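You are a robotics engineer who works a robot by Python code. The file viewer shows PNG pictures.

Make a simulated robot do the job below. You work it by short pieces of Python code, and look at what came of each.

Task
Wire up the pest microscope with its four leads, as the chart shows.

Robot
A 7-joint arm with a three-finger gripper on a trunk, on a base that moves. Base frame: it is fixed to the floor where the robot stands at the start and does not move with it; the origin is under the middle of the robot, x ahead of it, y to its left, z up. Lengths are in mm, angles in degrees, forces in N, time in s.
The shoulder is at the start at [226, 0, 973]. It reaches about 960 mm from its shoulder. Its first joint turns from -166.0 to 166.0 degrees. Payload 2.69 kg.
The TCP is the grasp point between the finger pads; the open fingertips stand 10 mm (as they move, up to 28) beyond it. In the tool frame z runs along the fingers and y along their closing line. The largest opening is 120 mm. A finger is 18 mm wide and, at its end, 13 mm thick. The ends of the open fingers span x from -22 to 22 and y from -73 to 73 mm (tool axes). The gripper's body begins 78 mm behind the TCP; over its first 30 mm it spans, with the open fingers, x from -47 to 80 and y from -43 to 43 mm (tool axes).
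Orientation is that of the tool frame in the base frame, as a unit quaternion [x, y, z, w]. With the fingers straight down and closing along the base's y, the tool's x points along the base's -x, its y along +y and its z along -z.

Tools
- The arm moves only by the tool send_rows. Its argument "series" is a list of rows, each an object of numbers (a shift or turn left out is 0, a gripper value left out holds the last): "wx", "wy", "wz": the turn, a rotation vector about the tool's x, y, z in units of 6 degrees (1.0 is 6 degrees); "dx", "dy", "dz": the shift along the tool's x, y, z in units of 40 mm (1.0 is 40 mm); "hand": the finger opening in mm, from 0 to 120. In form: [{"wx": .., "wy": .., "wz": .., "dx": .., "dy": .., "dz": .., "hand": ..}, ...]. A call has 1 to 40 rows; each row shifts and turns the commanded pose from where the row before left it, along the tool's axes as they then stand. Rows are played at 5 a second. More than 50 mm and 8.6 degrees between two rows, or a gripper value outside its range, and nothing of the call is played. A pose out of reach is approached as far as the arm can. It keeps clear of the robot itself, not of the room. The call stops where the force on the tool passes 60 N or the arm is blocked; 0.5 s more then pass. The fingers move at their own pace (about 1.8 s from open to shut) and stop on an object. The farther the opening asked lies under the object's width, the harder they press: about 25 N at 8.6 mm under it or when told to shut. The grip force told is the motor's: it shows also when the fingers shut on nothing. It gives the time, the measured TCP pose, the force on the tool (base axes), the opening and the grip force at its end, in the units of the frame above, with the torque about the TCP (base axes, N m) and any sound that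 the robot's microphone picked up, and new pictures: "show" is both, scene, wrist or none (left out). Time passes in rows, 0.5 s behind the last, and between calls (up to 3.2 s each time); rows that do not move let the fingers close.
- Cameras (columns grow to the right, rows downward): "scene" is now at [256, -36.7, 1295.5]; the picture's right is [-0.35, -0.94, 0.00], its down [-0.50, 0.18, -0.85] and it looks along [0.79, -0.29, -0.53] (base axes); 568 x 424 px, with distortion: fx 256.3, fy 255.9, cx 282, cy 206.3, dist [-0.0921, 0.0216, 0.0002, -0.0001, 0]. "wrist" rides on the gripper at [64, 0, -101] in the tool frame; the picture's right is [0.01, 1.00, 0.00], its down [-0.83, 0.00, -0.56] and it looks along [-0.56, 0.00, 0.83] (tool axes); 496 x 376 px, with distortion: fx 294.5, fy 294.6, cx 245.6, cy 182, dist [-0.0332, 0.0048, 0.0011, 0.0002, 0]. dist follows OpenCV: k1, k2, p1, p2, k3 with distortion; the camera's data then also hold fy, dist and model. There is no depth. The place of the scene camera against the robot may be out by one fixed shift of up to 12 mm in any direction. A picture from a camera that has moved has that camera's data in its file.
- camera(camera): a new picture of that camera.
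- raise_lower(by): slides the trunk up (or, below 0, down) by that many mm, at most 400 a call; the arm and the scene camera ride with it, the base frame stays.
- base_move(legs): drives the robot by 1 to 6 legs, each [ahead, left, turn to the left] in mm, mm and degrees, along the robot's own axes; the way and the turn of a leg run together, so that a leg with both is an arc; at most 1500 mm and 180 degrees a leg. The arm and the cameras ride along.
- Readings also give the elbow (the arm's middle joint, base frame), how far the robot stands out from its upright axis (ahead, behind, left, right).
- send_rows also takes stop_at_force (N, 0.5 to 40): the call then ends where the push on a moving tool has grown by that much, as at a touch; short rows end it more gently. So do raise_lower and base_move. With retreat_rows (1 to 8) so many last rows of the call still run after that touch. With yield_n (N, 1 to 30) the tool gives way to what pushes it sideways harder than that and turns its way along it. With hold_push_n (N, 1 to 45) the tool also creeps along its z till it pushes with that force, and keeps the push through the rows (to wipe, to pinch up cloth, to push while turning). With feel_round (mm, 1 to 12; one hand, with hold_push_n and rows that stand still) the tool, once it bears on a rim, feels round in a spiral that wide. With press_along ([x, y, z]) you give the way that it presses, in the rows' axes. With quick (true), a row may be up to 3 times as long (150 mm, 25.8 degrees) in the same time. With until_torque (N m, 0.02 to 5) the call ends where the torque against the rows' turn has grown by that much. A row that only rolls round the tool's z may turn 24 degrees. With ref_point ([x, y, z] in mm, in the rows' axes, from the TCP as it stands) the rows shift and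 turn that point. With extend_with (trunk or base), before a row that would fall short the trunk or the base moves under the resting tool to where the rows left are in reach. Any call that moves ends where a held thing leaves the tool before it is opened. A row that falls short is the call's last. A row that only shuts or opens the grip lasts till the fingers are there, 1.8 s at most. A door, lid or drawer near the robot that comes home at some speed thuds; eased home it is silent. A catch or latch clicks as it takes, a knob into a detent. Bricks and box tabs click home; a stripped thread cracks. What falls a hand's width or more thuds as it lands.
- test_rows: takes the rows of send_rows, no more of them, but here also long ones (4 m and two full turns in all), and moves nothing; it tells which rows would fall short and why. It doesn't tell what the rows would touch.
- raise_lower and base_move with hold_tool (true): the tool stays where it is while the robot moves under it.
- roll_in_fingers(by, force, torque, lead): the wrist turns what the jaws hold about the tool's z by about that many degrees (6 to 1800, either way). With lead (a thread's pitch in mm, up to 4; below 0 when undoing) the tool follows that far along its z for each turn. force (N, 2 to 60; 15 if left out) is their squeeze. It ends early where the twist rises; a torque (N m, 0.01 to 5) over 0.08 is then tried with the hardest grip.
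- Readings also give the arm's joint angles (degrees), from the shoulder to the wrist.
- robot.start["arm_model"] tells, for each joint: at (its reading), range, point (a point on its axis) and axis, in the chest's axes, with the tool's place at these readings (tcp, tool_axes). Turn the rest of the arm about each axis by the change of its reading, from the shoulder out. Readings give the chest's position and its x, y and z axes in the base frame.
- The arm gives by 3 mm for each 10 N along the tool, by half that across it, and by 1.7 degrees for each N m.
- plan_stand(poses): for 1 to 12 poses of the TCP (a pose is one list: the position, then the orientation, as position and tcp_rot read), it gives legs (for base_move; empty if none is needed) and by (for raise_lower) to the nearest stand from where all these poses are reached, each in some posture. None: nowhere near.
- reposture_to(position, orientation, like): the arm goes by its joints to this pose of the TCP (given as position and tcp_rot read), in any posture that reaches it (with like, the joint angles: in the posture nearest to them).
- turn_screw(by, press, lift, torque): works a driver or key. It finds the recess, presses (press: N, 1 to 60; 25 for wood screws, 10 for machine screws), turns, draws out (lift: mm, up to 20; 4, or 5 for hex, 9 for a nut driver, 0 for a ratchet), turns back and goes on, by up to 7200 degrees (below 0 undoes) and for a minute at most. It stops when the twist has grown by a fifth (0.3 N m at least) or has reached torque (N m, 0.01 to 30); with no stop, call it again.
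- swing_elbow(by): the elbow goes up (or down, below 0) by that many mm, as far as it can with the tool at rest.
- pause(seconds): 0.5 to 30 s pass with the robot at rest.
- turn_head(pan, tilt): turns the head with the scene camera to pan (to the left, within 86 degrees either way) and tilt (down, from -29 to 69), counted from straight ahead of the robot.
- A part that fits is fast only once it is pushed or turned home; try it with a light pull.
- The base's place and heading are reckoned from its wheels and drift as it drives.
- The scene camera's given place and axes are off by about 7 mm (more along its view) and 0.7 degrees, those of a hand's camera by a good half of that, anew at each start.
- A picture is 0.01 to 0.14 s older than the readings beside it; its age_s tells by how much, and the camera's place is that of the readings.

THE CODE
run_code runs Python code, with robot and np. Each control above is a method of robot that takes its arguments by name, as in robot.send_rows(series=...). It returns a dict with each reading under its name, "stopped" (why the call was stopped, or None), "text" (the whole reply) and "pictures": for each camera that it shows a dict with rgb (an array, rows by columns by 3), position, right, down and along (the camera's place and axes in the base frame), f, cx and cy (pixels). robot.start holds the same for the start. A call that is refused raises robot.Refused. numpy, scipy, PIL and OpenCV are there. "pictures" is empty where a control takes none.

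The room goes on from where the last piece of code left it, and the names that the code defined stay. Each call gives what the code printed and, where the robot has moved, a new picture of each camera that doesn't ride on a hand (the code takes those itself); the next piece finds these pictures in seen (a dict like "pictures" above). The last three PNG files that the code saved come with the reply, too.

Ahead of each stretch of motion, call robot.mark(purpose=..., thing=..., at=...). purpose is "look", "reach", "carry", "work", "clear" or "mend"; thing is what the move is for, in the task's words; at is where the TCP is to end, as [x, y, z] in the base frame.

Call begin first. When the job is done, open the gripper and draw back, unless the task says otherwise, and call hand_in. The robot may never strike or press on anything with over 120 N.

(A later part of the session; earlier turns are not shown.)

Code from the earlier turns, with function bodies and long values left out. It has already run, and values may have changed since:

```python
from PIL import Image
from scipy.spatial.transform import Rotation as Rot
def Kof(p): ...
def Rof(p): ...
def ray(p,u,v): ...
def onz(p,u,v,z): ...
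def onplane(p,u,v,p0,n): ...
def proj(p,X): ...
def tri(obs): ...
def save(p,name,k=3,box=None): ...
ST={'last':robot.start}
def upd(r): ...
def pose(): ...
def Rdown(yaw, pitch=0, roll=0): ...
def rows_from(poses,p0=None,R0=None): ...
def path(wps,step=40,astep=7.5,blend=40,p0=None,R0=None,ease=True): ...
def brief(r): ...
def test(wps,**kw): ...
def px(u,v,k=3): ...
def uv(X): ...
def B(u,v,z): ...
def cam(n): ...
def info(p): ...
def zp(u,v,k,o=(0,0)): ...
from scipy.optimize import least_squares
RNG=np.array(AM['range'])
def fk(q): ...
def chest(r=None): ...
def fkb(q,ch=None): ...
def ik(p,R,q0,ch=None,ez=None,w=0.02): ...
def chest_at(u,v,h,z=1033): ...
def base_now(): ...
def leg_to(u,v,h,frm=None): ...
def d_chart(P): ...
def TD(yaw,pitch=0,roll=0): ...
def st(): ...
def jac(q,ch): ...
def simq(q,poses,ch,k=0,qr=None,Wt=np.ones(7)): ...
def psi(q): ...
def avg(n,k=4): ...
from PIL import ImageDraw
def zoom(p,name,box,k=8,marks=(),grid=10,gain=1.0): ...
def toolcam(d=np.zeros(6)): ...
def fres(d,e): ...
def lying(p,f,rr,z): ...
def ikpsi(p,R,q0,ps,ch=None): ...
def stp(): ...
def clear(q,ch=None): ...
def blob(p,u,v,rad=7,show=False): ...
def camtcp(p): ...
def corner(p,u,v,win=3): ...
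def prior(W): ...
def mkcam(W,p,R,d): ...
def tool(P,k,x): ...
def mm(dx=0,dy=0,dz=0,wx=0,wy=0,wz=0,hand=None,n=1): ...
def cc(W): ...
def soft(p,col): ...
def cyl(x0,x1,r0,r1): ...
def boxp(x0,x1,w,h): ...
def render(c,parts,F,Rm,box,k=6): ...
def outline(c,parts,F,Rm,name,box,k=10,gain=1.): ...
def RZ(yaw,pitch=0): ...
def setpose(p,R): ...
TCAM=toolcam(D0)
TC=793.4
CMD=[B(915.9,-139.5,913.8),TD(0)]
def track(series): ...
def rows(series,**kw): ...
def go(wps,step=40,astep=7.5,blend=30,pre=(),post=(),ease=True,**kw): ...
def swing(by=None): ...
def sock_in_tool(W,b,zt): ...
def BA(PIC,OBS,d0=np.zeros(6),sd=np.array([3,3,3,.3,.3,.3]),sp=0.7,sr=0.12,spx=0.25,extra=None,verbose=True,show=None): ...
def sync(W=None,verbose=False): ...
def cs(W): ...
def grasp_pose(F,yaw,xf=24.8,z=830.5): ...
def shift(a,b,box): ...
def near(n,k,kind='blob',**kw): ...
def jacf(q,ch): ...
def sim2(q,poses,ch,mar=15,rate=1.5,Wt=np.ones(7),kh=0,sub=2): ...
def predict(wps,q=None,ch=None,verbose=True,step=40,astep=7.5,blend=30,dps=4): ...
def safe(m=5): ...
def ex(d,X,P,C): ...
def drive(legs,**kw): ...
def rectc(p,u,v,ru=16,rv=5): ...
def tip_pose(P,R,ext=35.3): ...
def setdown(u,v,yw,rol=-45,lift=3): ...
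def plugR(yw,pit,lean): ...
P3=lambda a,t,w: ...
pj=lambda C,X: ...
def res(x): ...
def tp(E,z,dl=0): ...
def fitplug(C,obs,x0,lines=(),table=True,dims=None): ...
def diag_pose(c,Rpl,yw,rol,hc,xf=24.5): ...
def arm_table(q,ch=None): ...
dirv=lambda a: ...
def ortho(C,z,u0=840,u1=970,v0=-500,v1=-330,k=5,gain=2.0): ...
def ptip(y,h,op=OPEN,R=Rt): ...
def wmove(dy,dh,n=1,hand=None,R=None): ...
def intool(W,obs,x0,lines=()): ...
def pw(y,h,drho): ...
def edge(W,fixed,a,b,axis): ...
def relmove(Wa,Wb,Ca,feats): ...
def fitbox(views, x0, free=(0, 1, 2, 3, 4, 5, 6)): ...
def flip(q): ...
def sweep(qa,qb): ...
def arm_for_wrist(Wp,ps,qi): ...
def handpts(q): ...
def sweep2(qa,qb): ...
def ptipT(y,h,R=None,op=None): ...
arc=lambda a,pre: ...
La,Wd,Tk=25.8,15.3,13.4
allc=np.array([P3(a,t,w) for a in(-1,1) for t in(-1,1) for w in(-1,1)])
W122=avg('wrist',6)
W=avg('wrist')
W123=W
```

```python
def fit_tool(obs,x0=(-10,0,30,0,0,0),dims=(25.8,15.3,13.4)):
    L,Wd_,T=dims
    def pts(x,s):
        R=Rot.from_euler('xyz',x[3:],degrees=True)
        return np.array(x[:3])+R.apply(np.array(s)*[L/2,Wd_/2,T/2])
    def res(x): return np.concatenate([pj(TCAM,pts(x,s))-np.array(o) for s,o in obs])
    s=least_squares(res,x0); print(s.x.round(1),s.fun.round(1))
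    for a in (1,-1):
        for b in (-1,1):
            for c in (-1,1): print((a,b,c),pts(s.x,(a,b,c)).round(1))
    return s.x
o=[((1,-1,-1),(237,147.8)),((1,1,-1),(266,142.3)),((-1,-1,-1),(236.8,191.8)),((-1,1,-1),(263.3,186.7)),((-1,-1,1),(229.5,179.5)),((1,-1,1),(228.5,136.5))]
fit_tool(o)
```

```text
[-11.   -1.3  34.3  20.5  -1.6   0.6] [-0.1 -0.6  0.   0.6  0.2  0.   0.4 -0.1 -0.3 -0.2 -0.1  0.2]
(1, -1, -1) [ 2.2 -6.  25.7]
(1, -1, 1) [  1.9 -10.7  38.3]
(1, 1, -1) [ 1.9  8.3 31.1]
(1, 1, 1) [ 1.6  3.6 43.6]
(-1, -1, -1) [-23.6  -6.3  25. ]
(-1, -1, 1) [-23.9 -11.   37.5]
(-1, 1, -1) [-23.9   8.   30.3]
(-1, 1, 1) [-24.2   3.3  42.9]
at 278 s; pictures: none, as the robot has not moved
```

```python
robot.mark(purpose='reach',thing='blue lead, second plug',at=[float(a) for a in CMD[0]])
r=rows([{'hand':0},{}])
W=avg('wrist'); W124=W
zoom(W,'a.png',(205,110,305,220),9,gain=1.5)
```

```text
stopped: None | clock: 278.6 | position: [588.5, -642.8, 834.4] | tcp_rot: [0.714, -0.667, 0.145, -0.157] | force: [0.2, 0.3, 2.9] | moment: [-0.01, -0.06, 0.02] | grip_width: 17.3 | gripper_force: 25.7 | joint angles: [98.7, 90.4, -85.8, 141.8, 83.2, -69.8, -64.2] | elbow: [154.9, -787.2, 1032.1]
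  > mean force: [0.99, 0.09, 1.86]
  > joints allow a turn about the tool's z of: [240.0, -100.0]
uvz [ 736.3  -466.25  834.4 ] yaw 109.1 pitch 0.1 elbow [ 355.64 -719.16 1032.1 ] {'up': 307, 'fore': 139, 'wr': 40, 'cam': 173} chest z 1027.4
psi 91.0
cmd [ 735.95 -466.23  833.9 ] diff [ 0.35 -0.02  0.5 ] [-0.07 -0.24 -0.02]
at 279 s; pictures: scene, a.png
```

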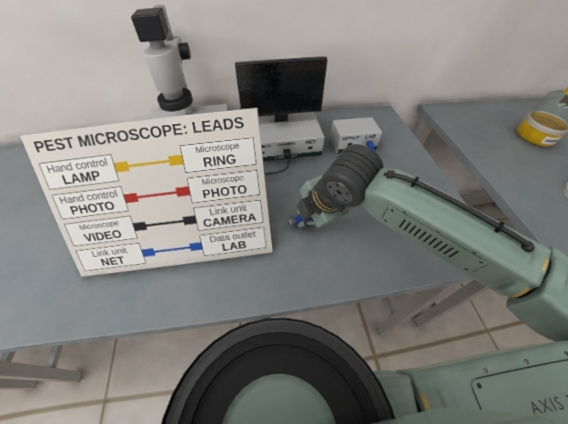

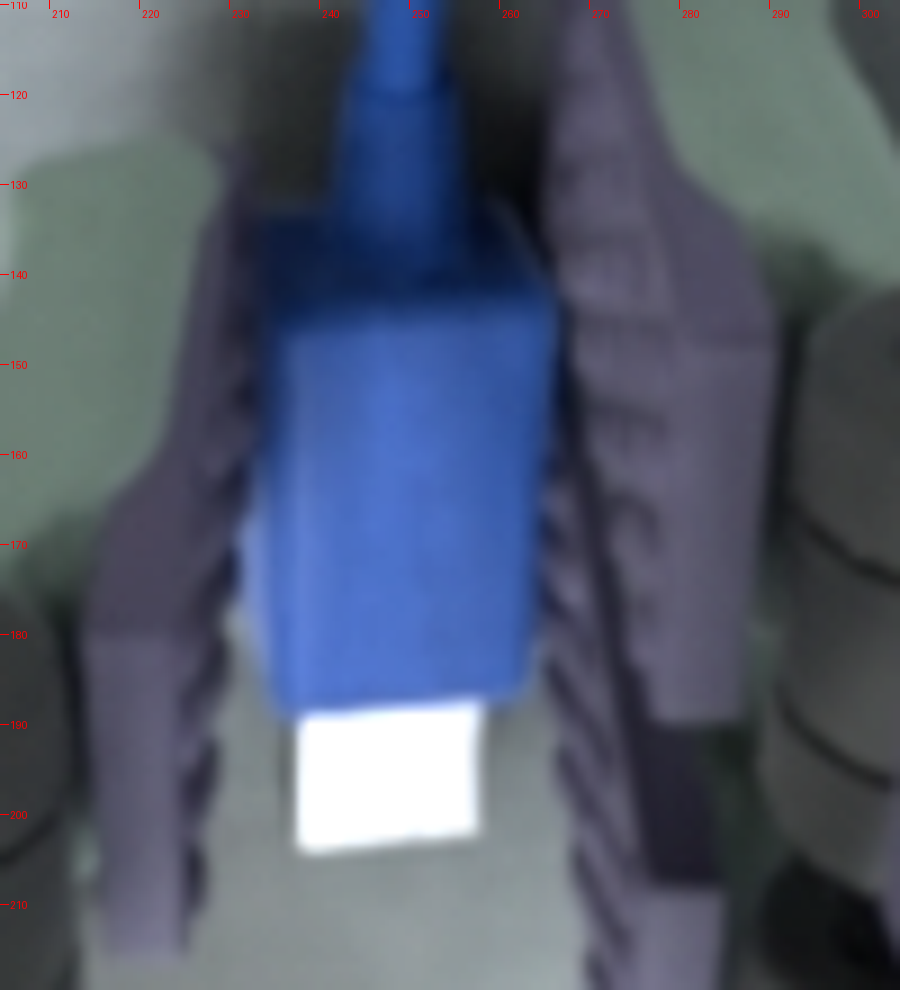

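```python
zoom(W124,'a.png',(220,125,280,212),12,gain=1.4)
o=[((1,-1,-1),(234.3,145.3)),((1,1,-1),(266,142.5)),((-1,-1,-1),(234.8,189.5)),((-1,1,-1),(263,186.8)),((-1,-1,1),(231.2,176))]
xx=fit_tool(o)
```

```text
[-9.  -1.  32.6 10.7  0.1  0.6] [ 0.1 -0.2 -0.2  0.3 -0.   0.1  0.3 -0.  -0.2 -0.1]
(1, -1, -1) [ 4.  -7.1 24.6]
(1, -1, 1) [ 4.  -9.6 37.8]
(1, 1, -1) [ 3.8  7.9 27.4]
(1, 1, 1) [ 3.8  5.4 40.6]
(-1, -1, -1) [-21.8  -7.4  24.6]
(-1, -1, 1) [-21.8  -9.9  37.8]
(-1, 1, -1) [-22.    7.6  27.5]
(-1, 1, 1) [-22.    5.1  40.6]
at 279 s; pictures: a.png
```

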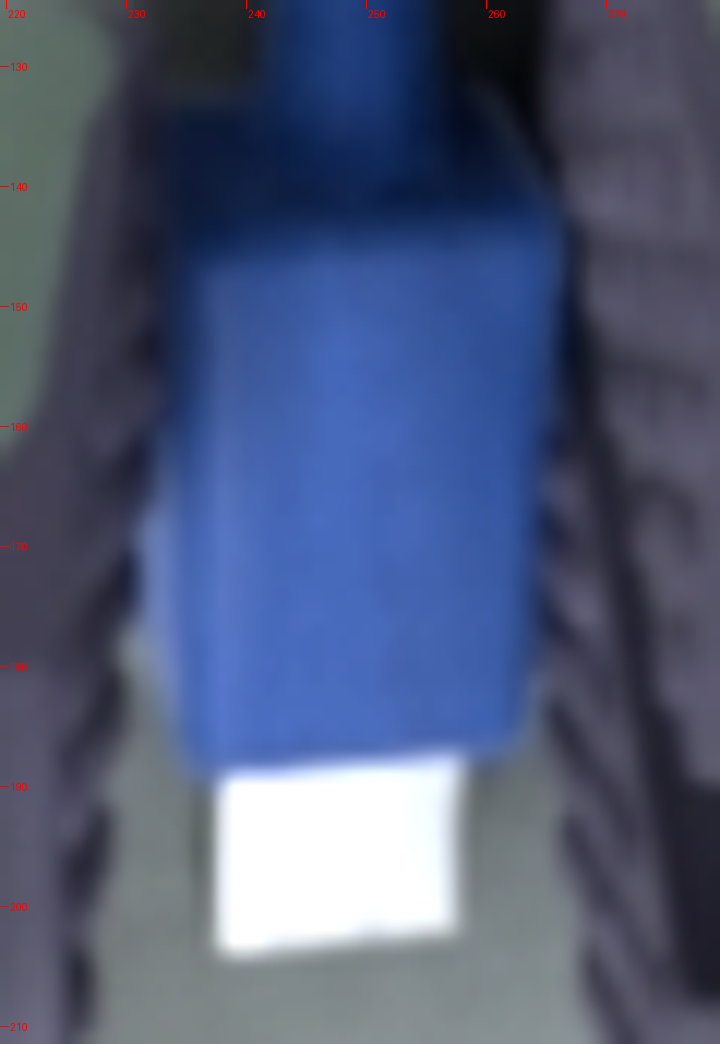

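```python
for p in [(-22,9.9,35.2),(-4,9.9,35.2),(4,9.9,35.2),(22,9.9,35.2),(9,-9.9,35.2),(-9,-9.9,35.2),(-22,9.9,25),(-22,9.9,10),(-22,9.9,0)]:
    print(p,pj(TCAM,np.array(p,float)).round(1))
zoom(W122,'a.png',(215,90,305,250),7,gain=1.7,marks=[pj(TCAM,np.array(p,float)) for p in [(-22,10.5,35.2),(-4,10.5,35.2),(4,10.5,35.2),(22,10.5,35.2),(9,-10.5,35.2),(-9,-10.5,35.2),(-22,10.5,25),(-22,10.5,10),(-22,10.5,0)]])
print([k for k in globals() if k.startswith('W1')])
```

```text
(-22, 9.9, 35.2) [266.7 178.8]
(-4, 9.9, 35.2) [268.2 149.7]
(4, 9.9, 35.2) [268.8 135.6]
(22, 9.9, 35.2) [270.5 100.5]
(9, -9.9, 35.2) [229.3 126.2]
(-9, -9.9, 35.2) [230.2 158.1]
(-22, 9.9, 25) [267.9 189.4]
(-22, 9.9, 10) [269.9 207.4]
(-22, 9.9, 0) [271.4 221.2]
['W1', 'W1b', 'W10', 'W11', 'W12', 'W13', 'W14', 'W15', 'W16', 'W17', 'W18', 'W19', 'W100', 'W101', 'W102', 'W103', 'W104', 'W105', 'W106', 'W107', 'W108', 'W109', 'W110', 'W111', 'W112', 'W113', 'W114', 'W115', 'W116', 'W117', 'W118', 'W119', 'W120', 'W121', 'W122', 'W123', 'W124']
at 279 s; pictures: a.png
```

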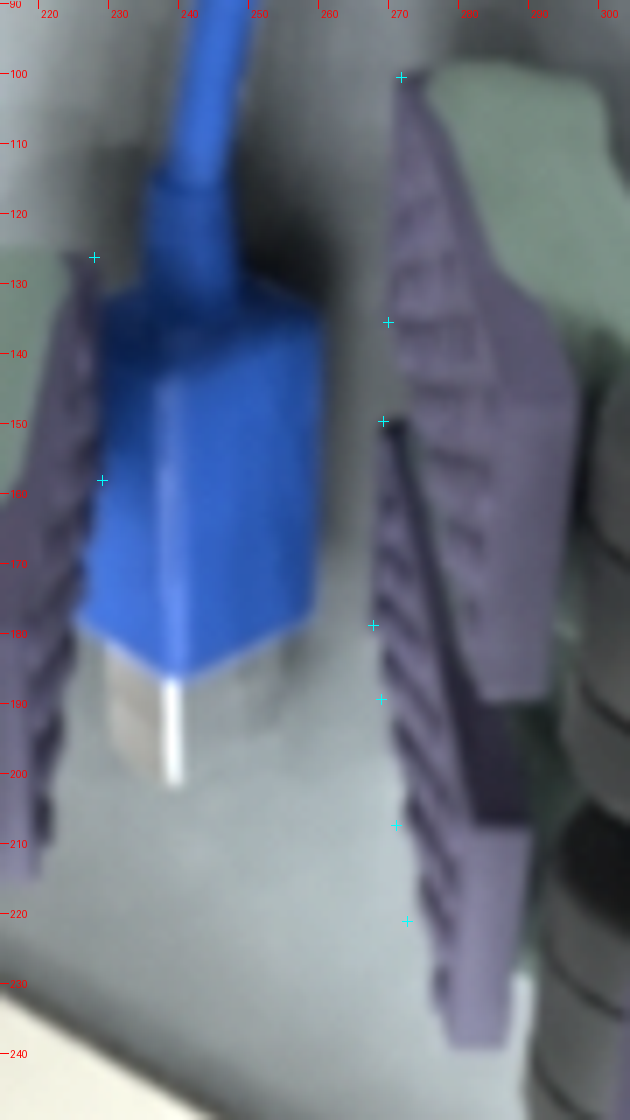

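```python
ims=[]
for k in ['W113','W114','W115','W116','W117','W118','W119','W124']:
    p=globals()[k]; im=Image.fromarray(np.clip(p['rgb']*1.4,0,255).astype(np.uint8)).crop((215,130,295,250)).resize((400,600),Image.BICUBIC); d=ImageDraw.Draw(im); d.text((3,3),k,fill=(255,0,0))
    for y in range(140,250,10): d.line([0,(y-130+.5)*5,8,(y-130+.5)*5],fill=(255,0,0)); d.text((10,(y-130)*5-3),str(y),fill=(255,0,0))
    ims.append(im)
M=Image.new('RGB',(1600,1200))
for i,im in enumerate(ims): M.paste(im,((i%4)*400,(i//4)*600))
M.save('a.png')
```

```text
at 279 s; pictures: a.png
```

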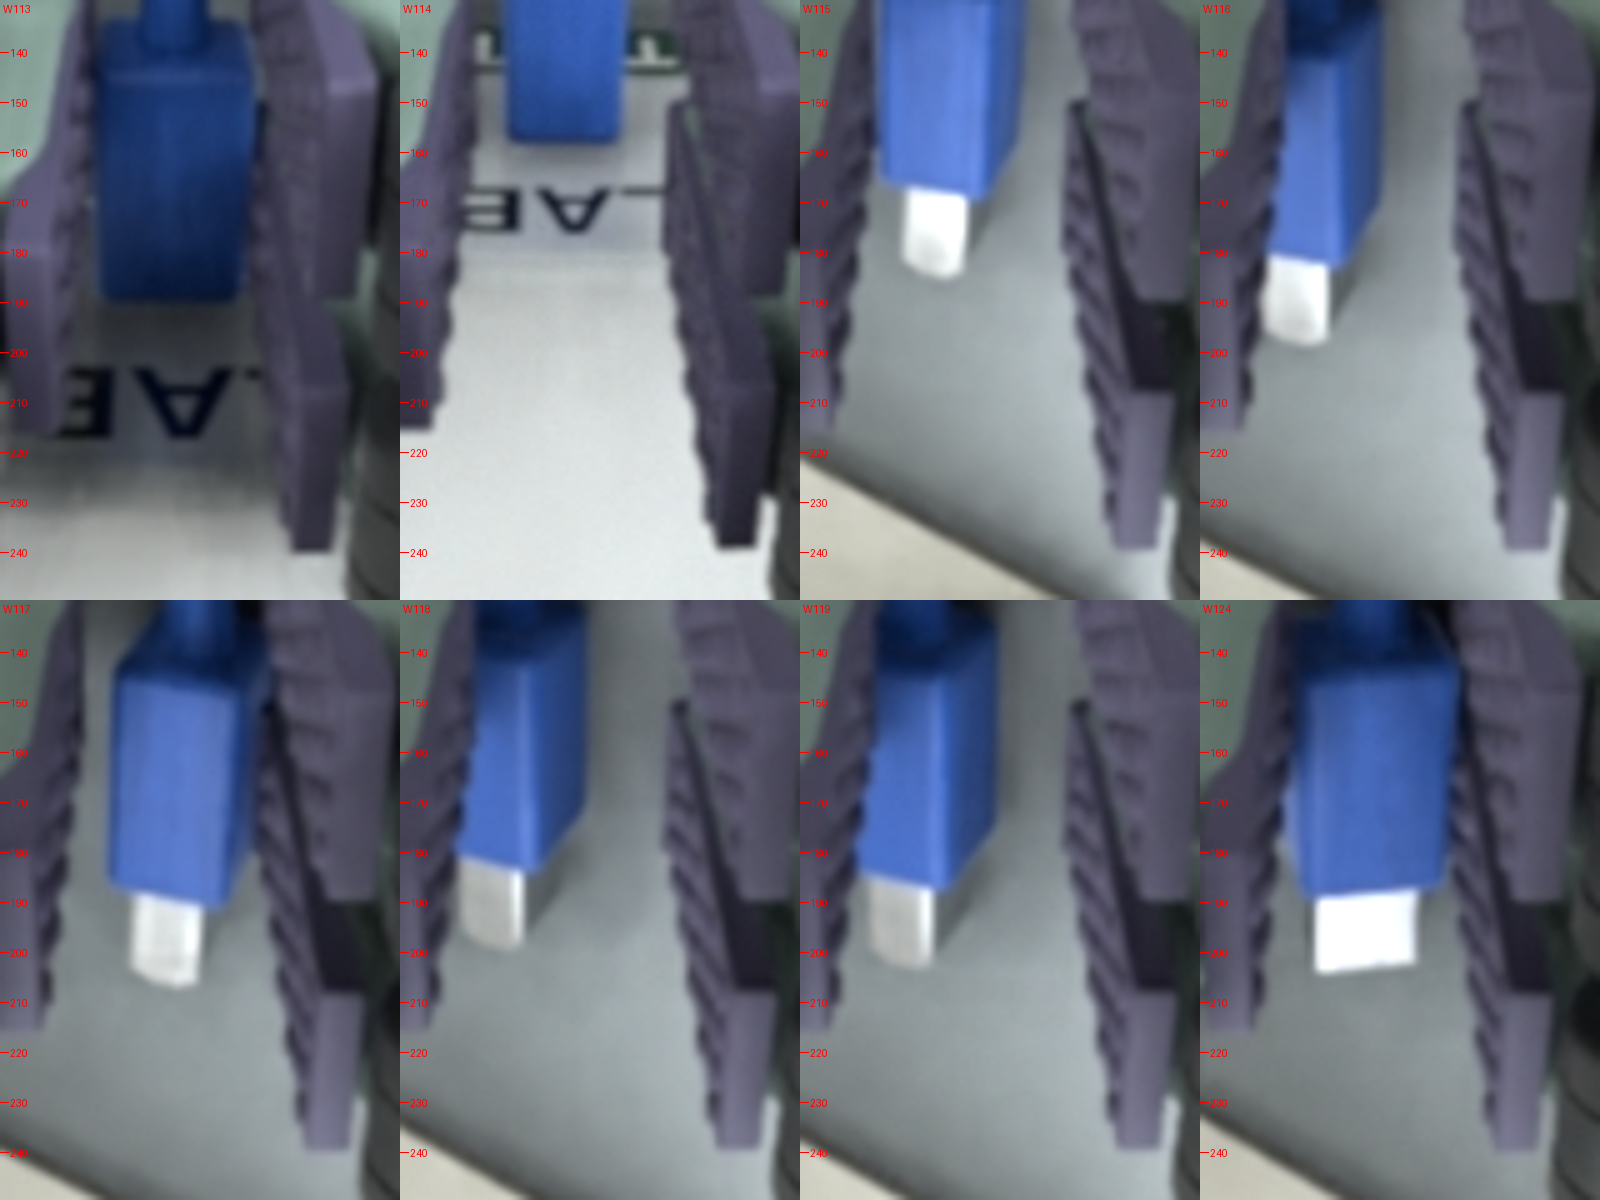

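```python
pl=CMD[0]+CMD[1].apply([-9,-1,32.6-6.9]); print('plug',uv(pl))
Rs=TD(104)
tgt=pl-dirv(109.1)*22; tgt[2]=838.5
print(uv(tgt))
mid=CMD[0]+[0,0,4]
wps=[(mid,CMD[1],None),(tgt,Rs,None)]
predict(wps,step=12,astep=6,blend=3)
ps=path(wps,12,6,3,CMD[0],CMD[1])
for p,R,h in ps:
    lo=min((p+R.apply([x,y,z]))[2] for x,y,z in [(-22,21.6,35.2),(22,21.6,35.2),(-22,5.1,40.6),(4,5.4,40.6),(-9,-21.6,35.2)])
    print(uv(p),round(lo-TC,1))
```

```text
plug [ 743.87 -453.86  810.95]
[ 751.07 -474.65  838.5 ]
end [ 80.  97. -86. 125.  98. -89. -59.] psi 85 min {'up': 298, 'fore': 66, 'wr': 33, 'cam': 172, 'lim': 6, 'err': 0, 'worst': 66}
[ 736.38 -466.47  837.87] 3.5
[ 739.64 -468.28  838.05] 4.3
[ 742.9  -470.1   838.18] 4.0
[ 746.17 -471.92  838.31] 3.9
[ 749.44 -473.74  838.44] 4.2
[ 751.07 -474.65  838.5 ] 4.5
at 279 s; pictures: none, as the robot has not moved
```

```python
robot.mark(purpose='work',thing='blue lead, second plug (seat it flat in the fingers)',at=[float(tgt[0]),float(tgt[1]),832.0])
r=go(wps,step=12,astep=6,blend=3)
if not r['stopped']:
    r=rows(mm(dz=12,n=6),stop_at_force=18)
W=avg('wrist'); W125=W
zoom(W,'a.png',(205,110,305,220),9,gain=1.5)
```

```text
stopped: None | clock: 280.3 | position: [601.7, -655.3, 837.8] | tcp_rot: [-0.7, 0.714, 0.001, -0.002] | force: [0.0, 0.2, 0.5] | moment: [-0.02, -0.02, 0.02] | grip_width: 16.8 | gripper_force: 25.4 | joint angles: [80.3, 100.5, -87.5, 124.8, 100.1, -86.2, -59.7] | elbow: [272.6, -799.8, 1092.9]
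  > joints allow a turn about the tool's z of: [160.0, -110.0]
uvz [ 752.31 -474.86  837.8 ] yaw 104.0 pitch -0.1 elbow [ 472.54 -700.5  1092.9 ] {'up': 300, 'fore': 66, 'wr': 33, 'cam': 174} chest z 1025.1
psi 81.8
cmd [ 751.07 -474.65  838.5 ] diff [ 1.24 -0.21 -0.7 ] [-0.08  0.24  0.05]
stopped: None | clock: 281.7 | position: [601.1, -654.8, 833.6] | tcp_rot: [-0.701, 0.714, -0.001, 0.003] | force: [2.3, 1.0, 16.8] | moment: [0.13, 0.01, -0.05] | grip_width: 16.3 | gripper_force: 24.7 | joint angles: [80.5, 99.8, -88.0, 124.9, 99.2, -85.8, -59.7] | elbow: [271.5, -803.5, 1088.0]
  > joints allow a turn about the tool's z of: [190.0, -110.0]
uvz [ 751.6  -474.53  833.6 ] yaw 104.1 pitch 0.2 elbow [ 472.44 -704.36 1088.  ] {'up': 301, 'fore': 67, 'wr': 35, 'cam': 176} chest z 1025.4
psi 82.2
cmd [ 751.07 -474.65  826.5 ] diff [0.53 0.11 7.1 ] [ 0.16 -0.33  0.13]
at 282 s; pictures: scene, a.png
```

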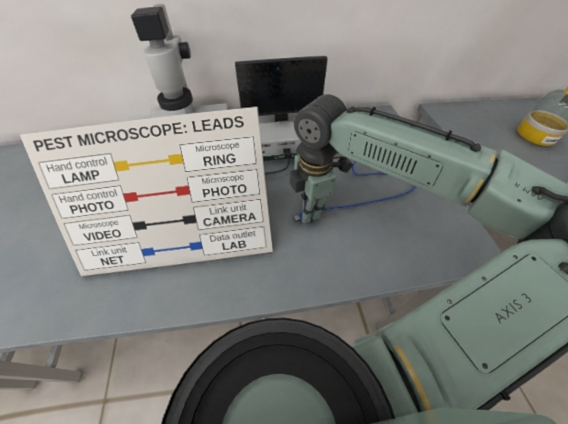

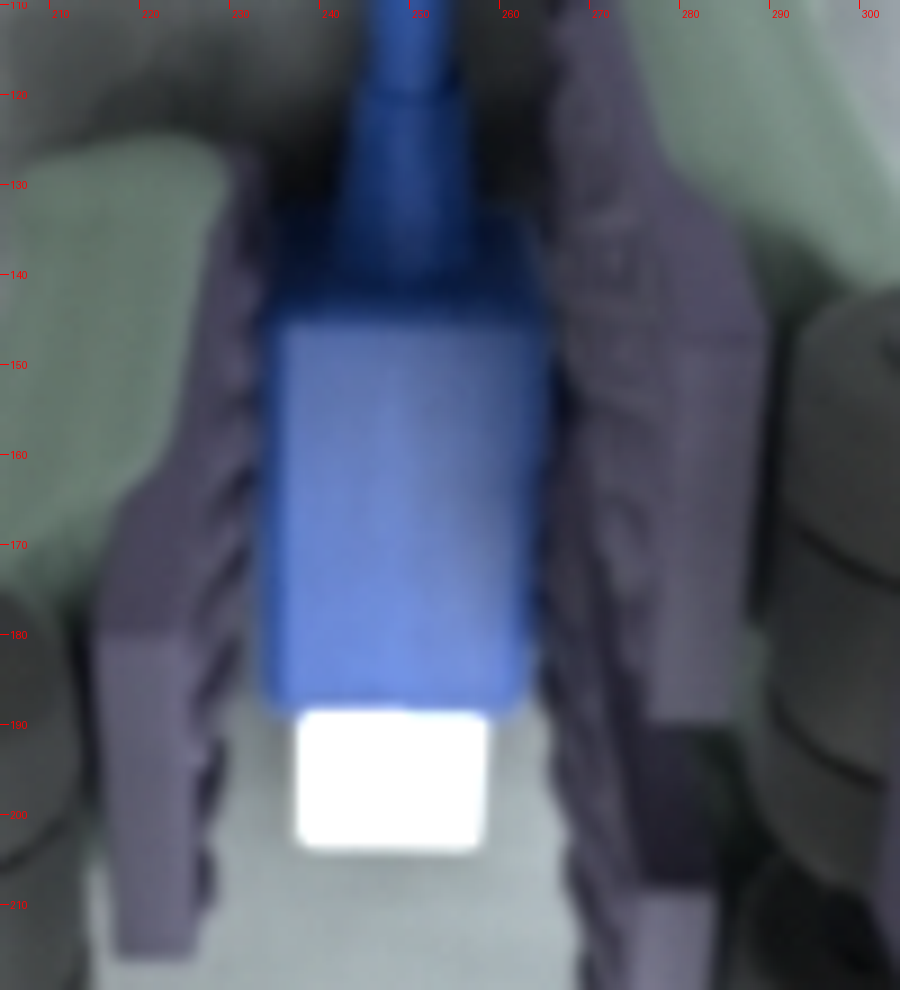

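```python
Z=np.array([0,0,1.])
print(onplane(TCAM,248,189.2,[0,0,26.8],Z),onplane(TCAM,247.7,203.8,[0,0,29.2],Z))
NETs=B(968.3,-522.6,828.6)
Rt=TD(1.4)
pre=NETs-Rt.apply([-47,-0.7,33.5]); print('pre',uv(pre))
wps=[(B(760,-485,870),TD(95),None),(B(850,-525,885),TD(30),None),(B(895,-524,870),Rt,None),(pre,Rt,None)]
q=predict(wps)
ps=path(wps,40,7.5,30,CMD[0],CMD[1]); print(len(ps))
for p,R,h in ps: print(uv(p), round(float(np.degrees(np.arctan2(*(uv(R.apply([-1,0,0]))[[1,0]]))))))
S=avg('scene'); zoom(S,'a.png',(240,110,440,240),6,gain=1.3)
print(RNG)
```

```text
[-23.13  -0.5   26.8 ] [-34.79  -0.58  29.2 ]
pre [ 921.3  -523.05  862.1 ]
end [ 60. 107. -97.  86. 107. -84.  23.] psi 73 min {'up': 264, 'fore': 72, 'wr': 38, 'cam': 125, 'lim': 16, 'err': 0, 'worst': 72}
16
[ 754.64 -478.78  843.86] 100
[ 762.62 -485.87  868.51] 93
[ 772.4  -490.51  872.07] 86
[ 782.35 -494.93  873.73] 79
[ 792.3  -499.35  875.38] 72
[ 802.24 -503.77  877.04] 64
[ 812.19 -508.2   878.7 ] 57
[ 822.14 -512.62  880.36] 50
[ 832.08 -517.04  882.01] 43
[ 842.03 -521.46  883.67] 36
[ 852.39 -524.44  883.66] 29
[ 863.55 -524.7   880.48] 21
[ 874.85 -524.45  876.72] 14
[ 886.15 -524.2   872.95] 7
[ 903.32 -523.7   867.51] 1
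[ 921.3  -523.05  862.1 ] 1
[[-164.  164.]
 [ -66.  124.]
 [-147.  147.]
 [   2.  147.]
 [-164.  164.]
 [-115.  115.]
 [-172.  172.]]
at 282 s; pictures: a.png
```

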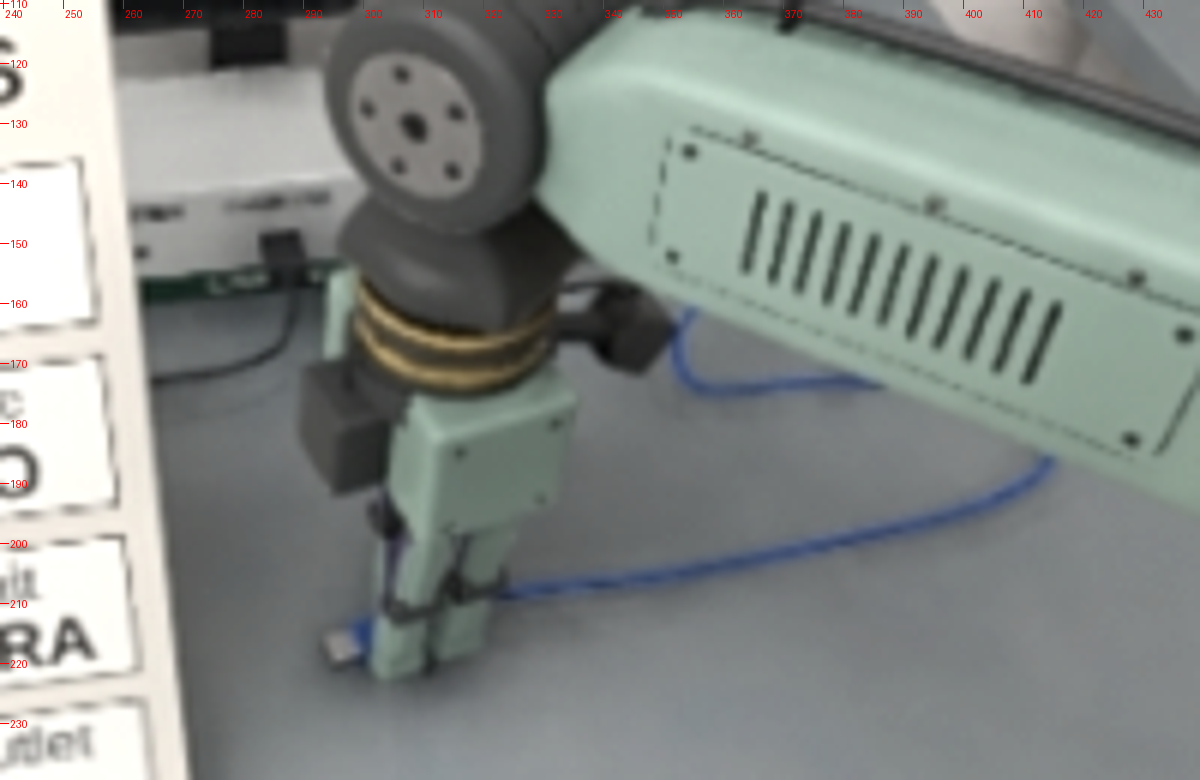

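```python
robot.mark(purpose='carry',thing='blue lead, second plug to Link unit NET',at=[float(a) for a in pre])
assert min(ST['pred'][k] for k in('worst','wr','cam'))>10
r=go(wps)
W=avg('wrist'); W126=W
zoom(W,'a.png',(205,150,305,260),9,gain=1.5); save(W,'b.png')
```

```text
stopped: None | clock: 285.4 | position: [751.4, -744.2, 861.8] | tcp_rot: [0.12, 0.993, -0.002, -0.003] | force: [-0.7, 0.0, -0.3] | moment: [-0.02, -0.03, 0.03] | grip_width: 16.2 | gripper_force: 24.4 | joint angles: [59.9, 106.2, -97.1, 86.3, 106.6, -84.5, 23.3] | elbow: [392.3, -772.0, 1123.7]
  > joints allow a turn about the tool's z of: [150.0, -190.0]
uvz [ 920.07 -521.45  861.8 ] yaw 1.4 pitch -0.3 elbow [ 580.78 -642.32 1123.7 ] {'up': 263, 'fore': 139, 'wr': 123, 'cam': 131} chest z 1027.2
psi 73.8
cmd [ 921.3  -523.05  862.1 ] diff [-1.23  1.6  -0.3 ] [-0.19  0.37  0.  ]
at 285 s; pictures: scene, a.png, b.png
```

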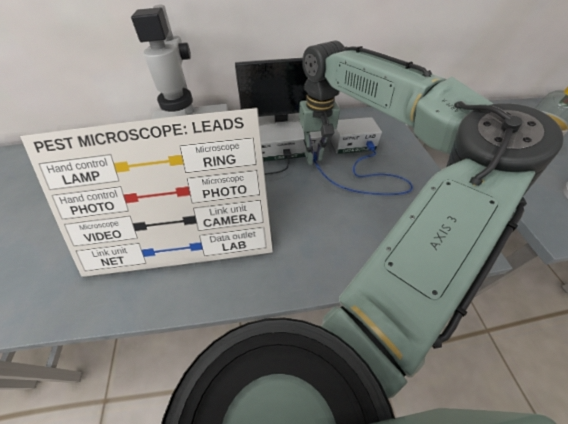

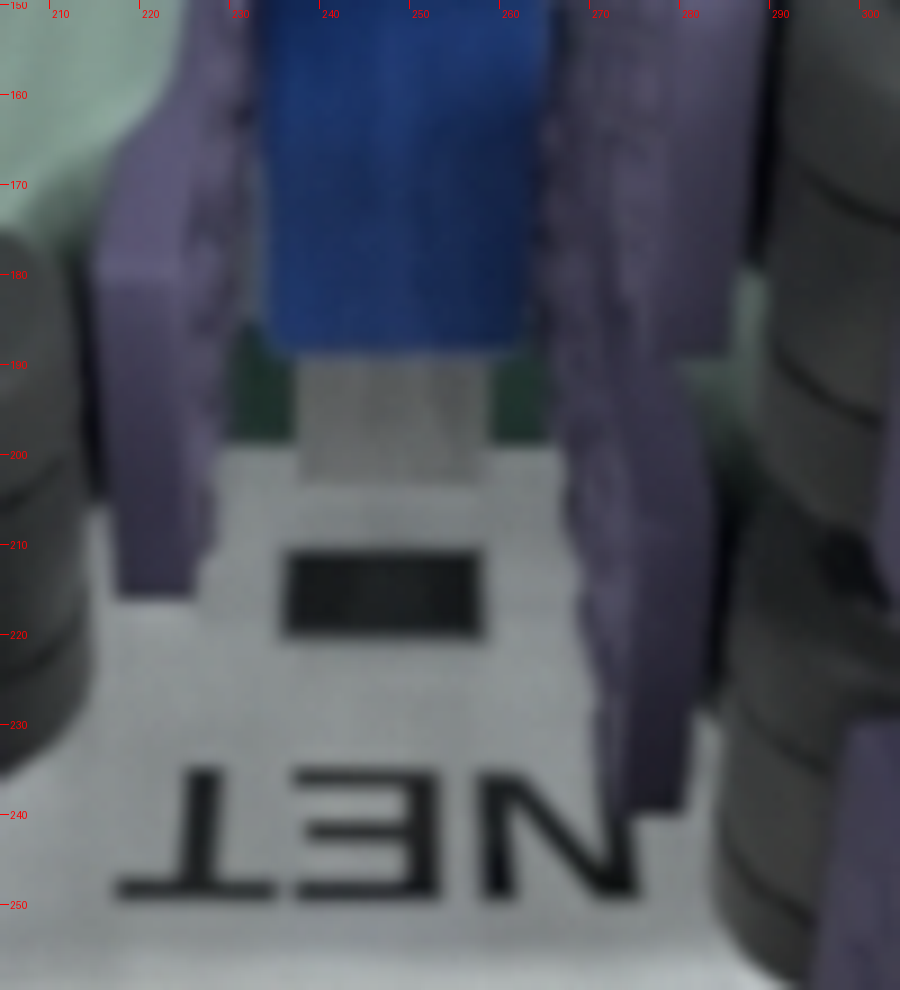

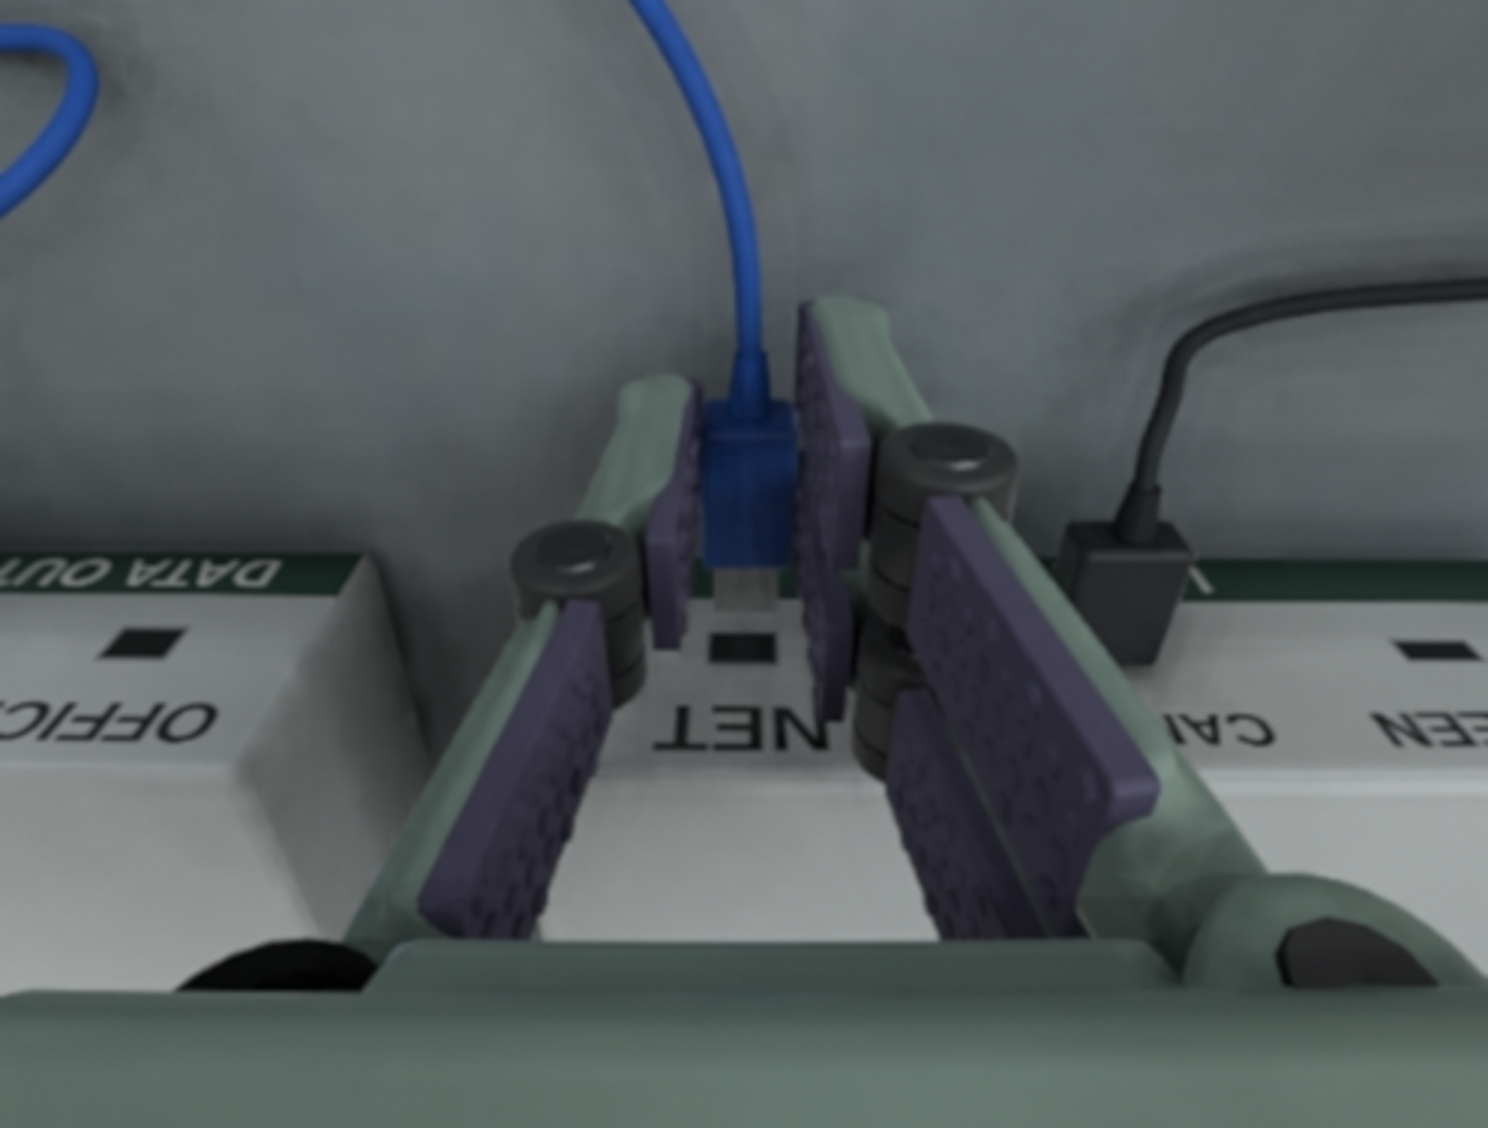

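```python
sk=rectc(W,247,215.5,16,8); print(sk)
X=onplane(TCAM,*sk,[0,0,33.2],Z); tip=onplane(TCAM,247.8,203.6,[0,0,29.2],Z)
print('socket',X,'tip',tip,'d',X-tip)
# panel direction from the lower band edge
a=onplane(TCAM,20/3,593/3,[0,0,48],Z); b=onplane(TCAM,1480/3,603/3,[0,0,48],Z); print(a,b,np.degrees(np.arctan2(b[0]-a[0],b[1]-a[1])))
a=onplane(TCAM,1200/3,600/3,[0,0,48],Z); b=onplane(TCAM,700/3,597/3,[0,0,48],Z); print(a,b,np.degrees(np.arctan2(a[0]-b[0],a[1]-b[1])))
for k in ['W108','W109','W110','W111','W112']:
    p=globals()[k]; print(k,uv(p['tcp'][0]))
ims=[]
for k in ['W109','W110','W111','W112','W126']:
    p=globals()[k]; im=Image.fromarray(np.clip(p['rgb']*1.6,0,255).astype(np.uint8)).crop((225,170,270,240)).resize((360,560),Image.BICUBIC); d=ImageDraw.Draw(im); d.text((3,3),k,fill=(255,0,0))
    for y in range(180,240,10): d.line([0,(y-170+.5)*8,8,(y-170+.5)*8],fill=(255,0,0)); d.text((10,(y-170)*8-3),str(y),fill=(255,0,0))
    ims.append(im)
M=Image.new('RGB',(1800,560))
for i,im in enumerate(ims): M.paste(im,(i*360,0))
M.save('a.png')
```

```text
(np.float64(247.1582790119221), np.float64(215.49475726906252))
socket [-46.68  -0.81  33.2 ] tip [-34.65  -0.53  29.2 ] d [-12.03  -0.28   4.  ]
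[ -44.76 -155.55   48.  ] [-47.2  159.52  48.  ] -0.44512892900848733
[-46.37  97.17  48.  ] [-45.61  -9.48  48.  ] -0.4090324096030218
W108 [ 923.25 -703.89  860.5 ]
W109 [ 935.94 -702.93  861.6 ]
W110 [ 943.26 -702.39  862.9 ]
W111 [ 947.97 -702.57  861.5 ]
W112 [ 947.74 -703.25  860.5 ]
at 285 s; pictures: a.png
```

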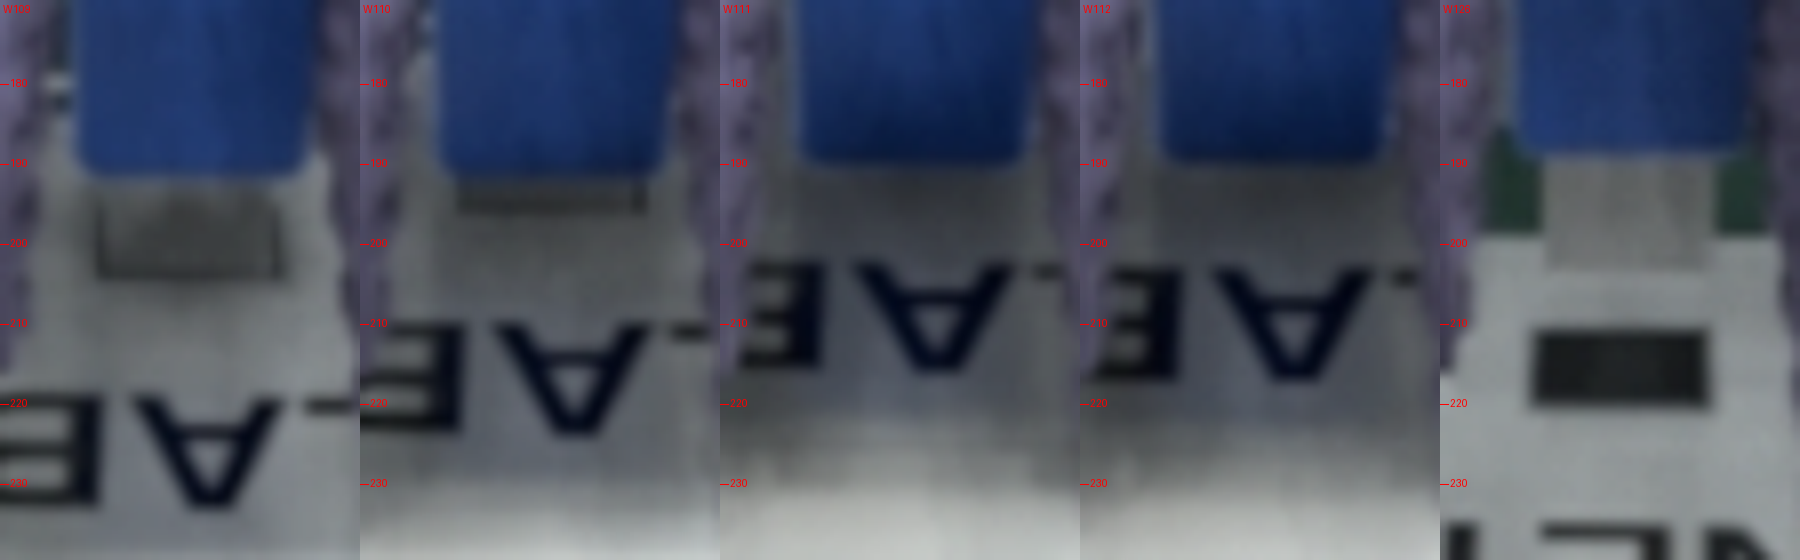

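```python
robot.mark(purpose='work',thing='blue lead, plug into Link unit NET',at=[float(a) for a in CMD[0]+CMD[1].apply([-24,0,0])])
r=rows(mm(dx=-13,dy=-0.05,wz=0.4,n=3),stop_at_force=6)
W=avg('wrist'); W127=W
zoom(W,'a.png',(215,165,285,245),12,gain=1.8)
```

```text
stopped: None | clock: 286.4 | position: [763.3, -749.2, 862.1] | tcp_rot: [0.123, 0.992, -0.001, -0.003] | force: [-1.7, -0.1, 1.1] | moment: [0.01, 0.02, 0.02] | grip_width: 16.2 | gripper_force: 24.6 | joint angles: [57.6, 106.3, -98.1, 82.9, 107.3, -84.6, 22.3] | elbow: [404.7, -768.3, 1121.2]
  > joints allow a turn about the tool's z of: [160.0, -190.0]
uvz [ 932.86 -523.16  862.1 ] yaw 1.0 pitch -0.3 elbow [ 591.78 -635.51 1121.2 ] {'up': 255, 'fore': 142, 'wr': 131, 'cam': 134} chest z 1027.4
psi 73.2
cmd [ 934.29 -522.81  862.1 ] diff [-1.43 -0.35  0.  ] [-0.07  0.36  0.05]
at 286 s; pictures: scene, a.png
```

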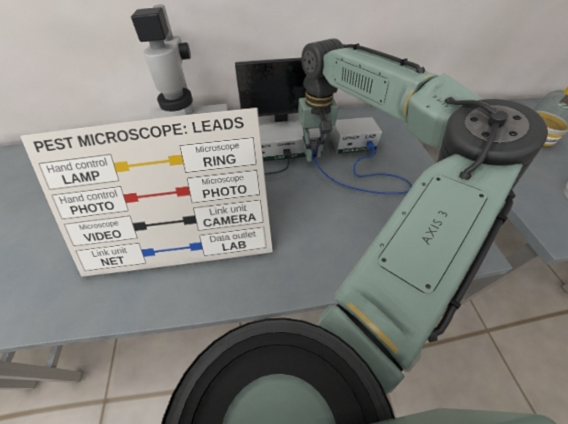

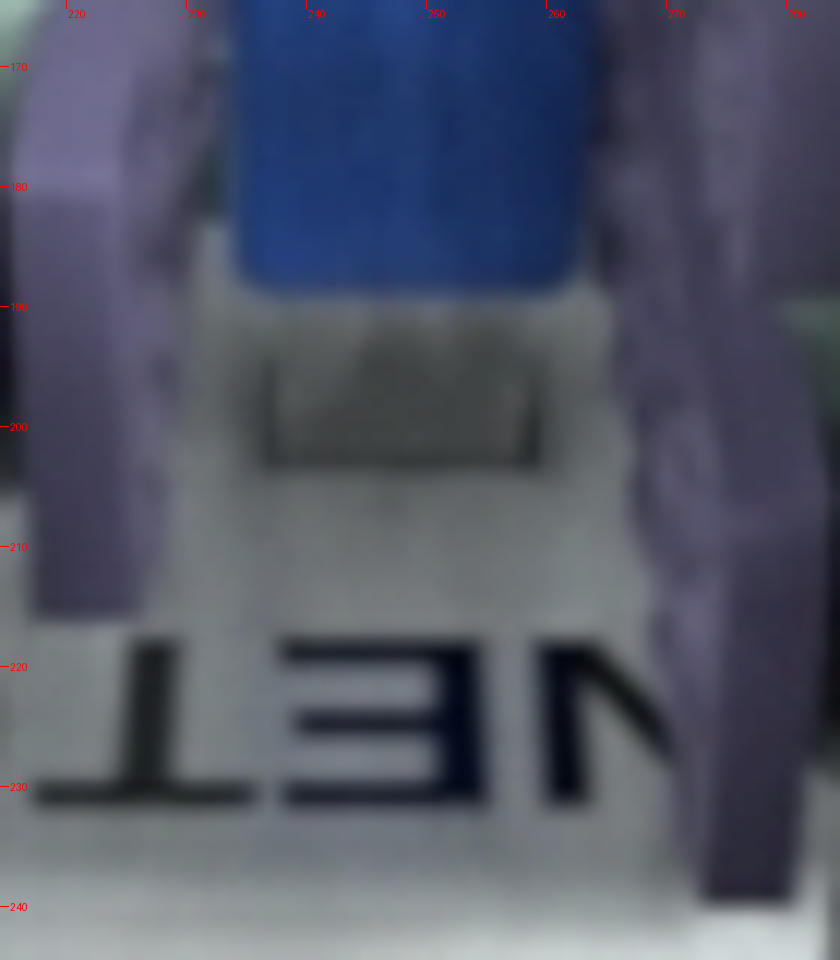

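```python
r=rows(mm(dx=-17,n=8),stop_at_force=26)
W=avg('wrist'); W128=W
zoom(W,'a.png',(215,165,285,245),12,gain=1.8)
```

```text
stopped: None | clock: 288.4 | position: [774.6, -751.5, 863.0] | tcp_rot: [0.122, 0.992, 0.0, -0.012] | force: [-19.2, 5.0, 3.2] | moment: [0.08, 0.41, 0.05] | grip_width: 16.2 | gripper_force: 24.6 | joint angles: [54.9, 105.4, -98.4, 78.5, 107.2, -86.5, 20.6] | elbow: [421.9, -763.7, 1119.4]
  > joints allow a turn about the tool's z of: [160.0, -190.0]
  > heard: snap
uvz [ 944.37 -522.42  863.  ] yaw 1.2 pitch -1.4 elbow [ 607.17 -626.56 1119.4 ] {'up': 246, 'fore': 146, 'wr': 142, 'cam': 140} chest z 1026.7
psi 73.8
cmd [ 951.29 -522.51  862.1 ] diff [-6.92  0.09  0.9 ] [0.17 1.37 0.16]
at 288 s; pictures: scene, a.png
```

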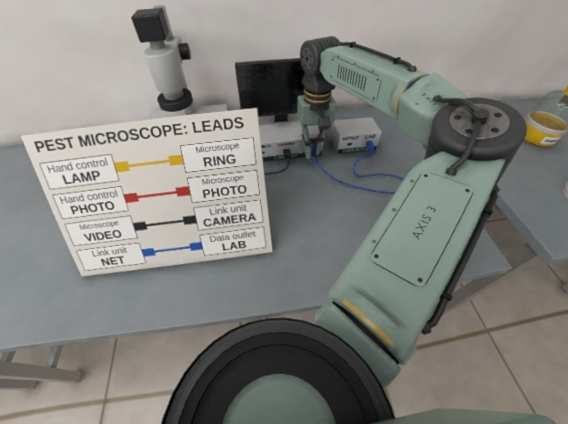

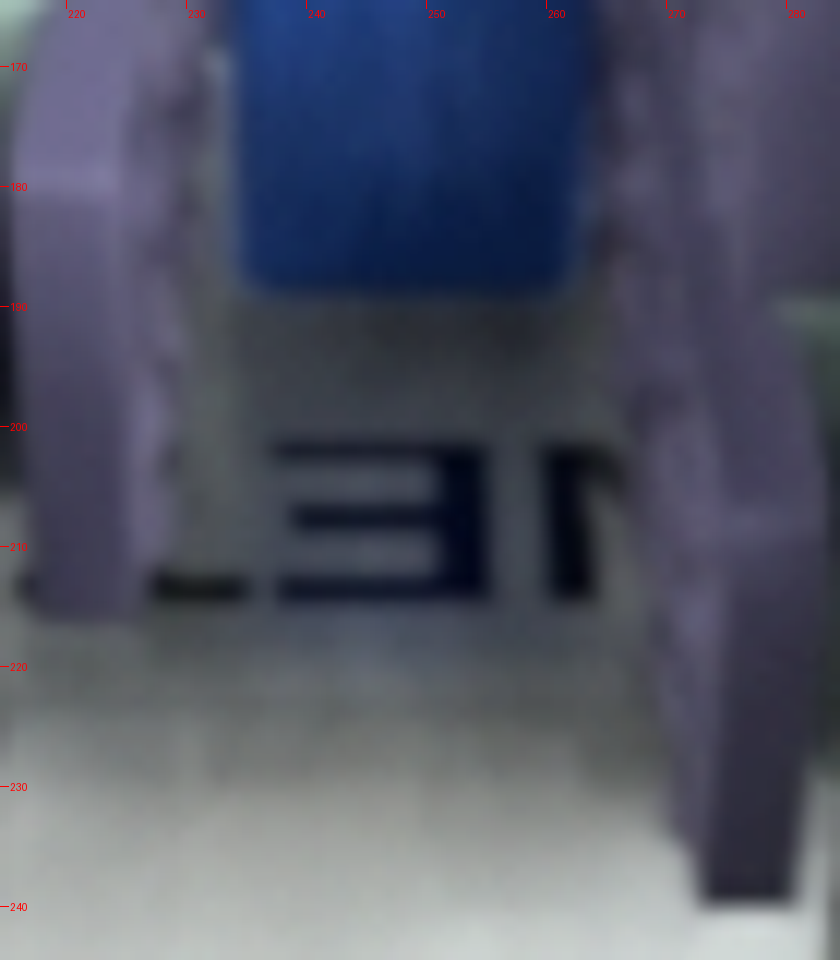

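```python
r=rows(mm(dx=8.0,n=3)+[{},{}])
W=avg('wrist'); W129=W
zoom(W,'a.png',(215,165,285,245),12,gain=1.8)
```

```text
stopped: None | clock: 289.4 | position: [774.7, -751.9, 861.7] | tcp_rot: [0.123, 0.992, -0.002, -0.002] | force: [1.7, -0.8, -0.5] | moment: [-0.04, 0.01, 0.06] | grip_width: 16.2 | gripper_force: 24.4 | joint angles: [56.2, 105.5, -97.9, 80.5, 106.5, -85.3, 21.5] | elbow: [411.7, -763.2, 1117.5]
  > mean force: [1.54, -0.74, -0.55]
  > joints allow a turn about the tool's z of: [160.0, -190.0]
uvz [ 944.57 -522.78  861.7 ] yaw 1.0 pitch -0.2 elbow [ 597.2  -628.75 1117.5 ] {'up': 250, 'fore': 145, 'wr': 138, 'cam': 139} chest z 1026.6
psi 74.0
cmd [ 943.29 -522.65  862.1 ] diff [ 1.28 -0.13 -0.4 ] [-0.2   0.26  0.05]
at 289 s; pictures: scene, a.png
```

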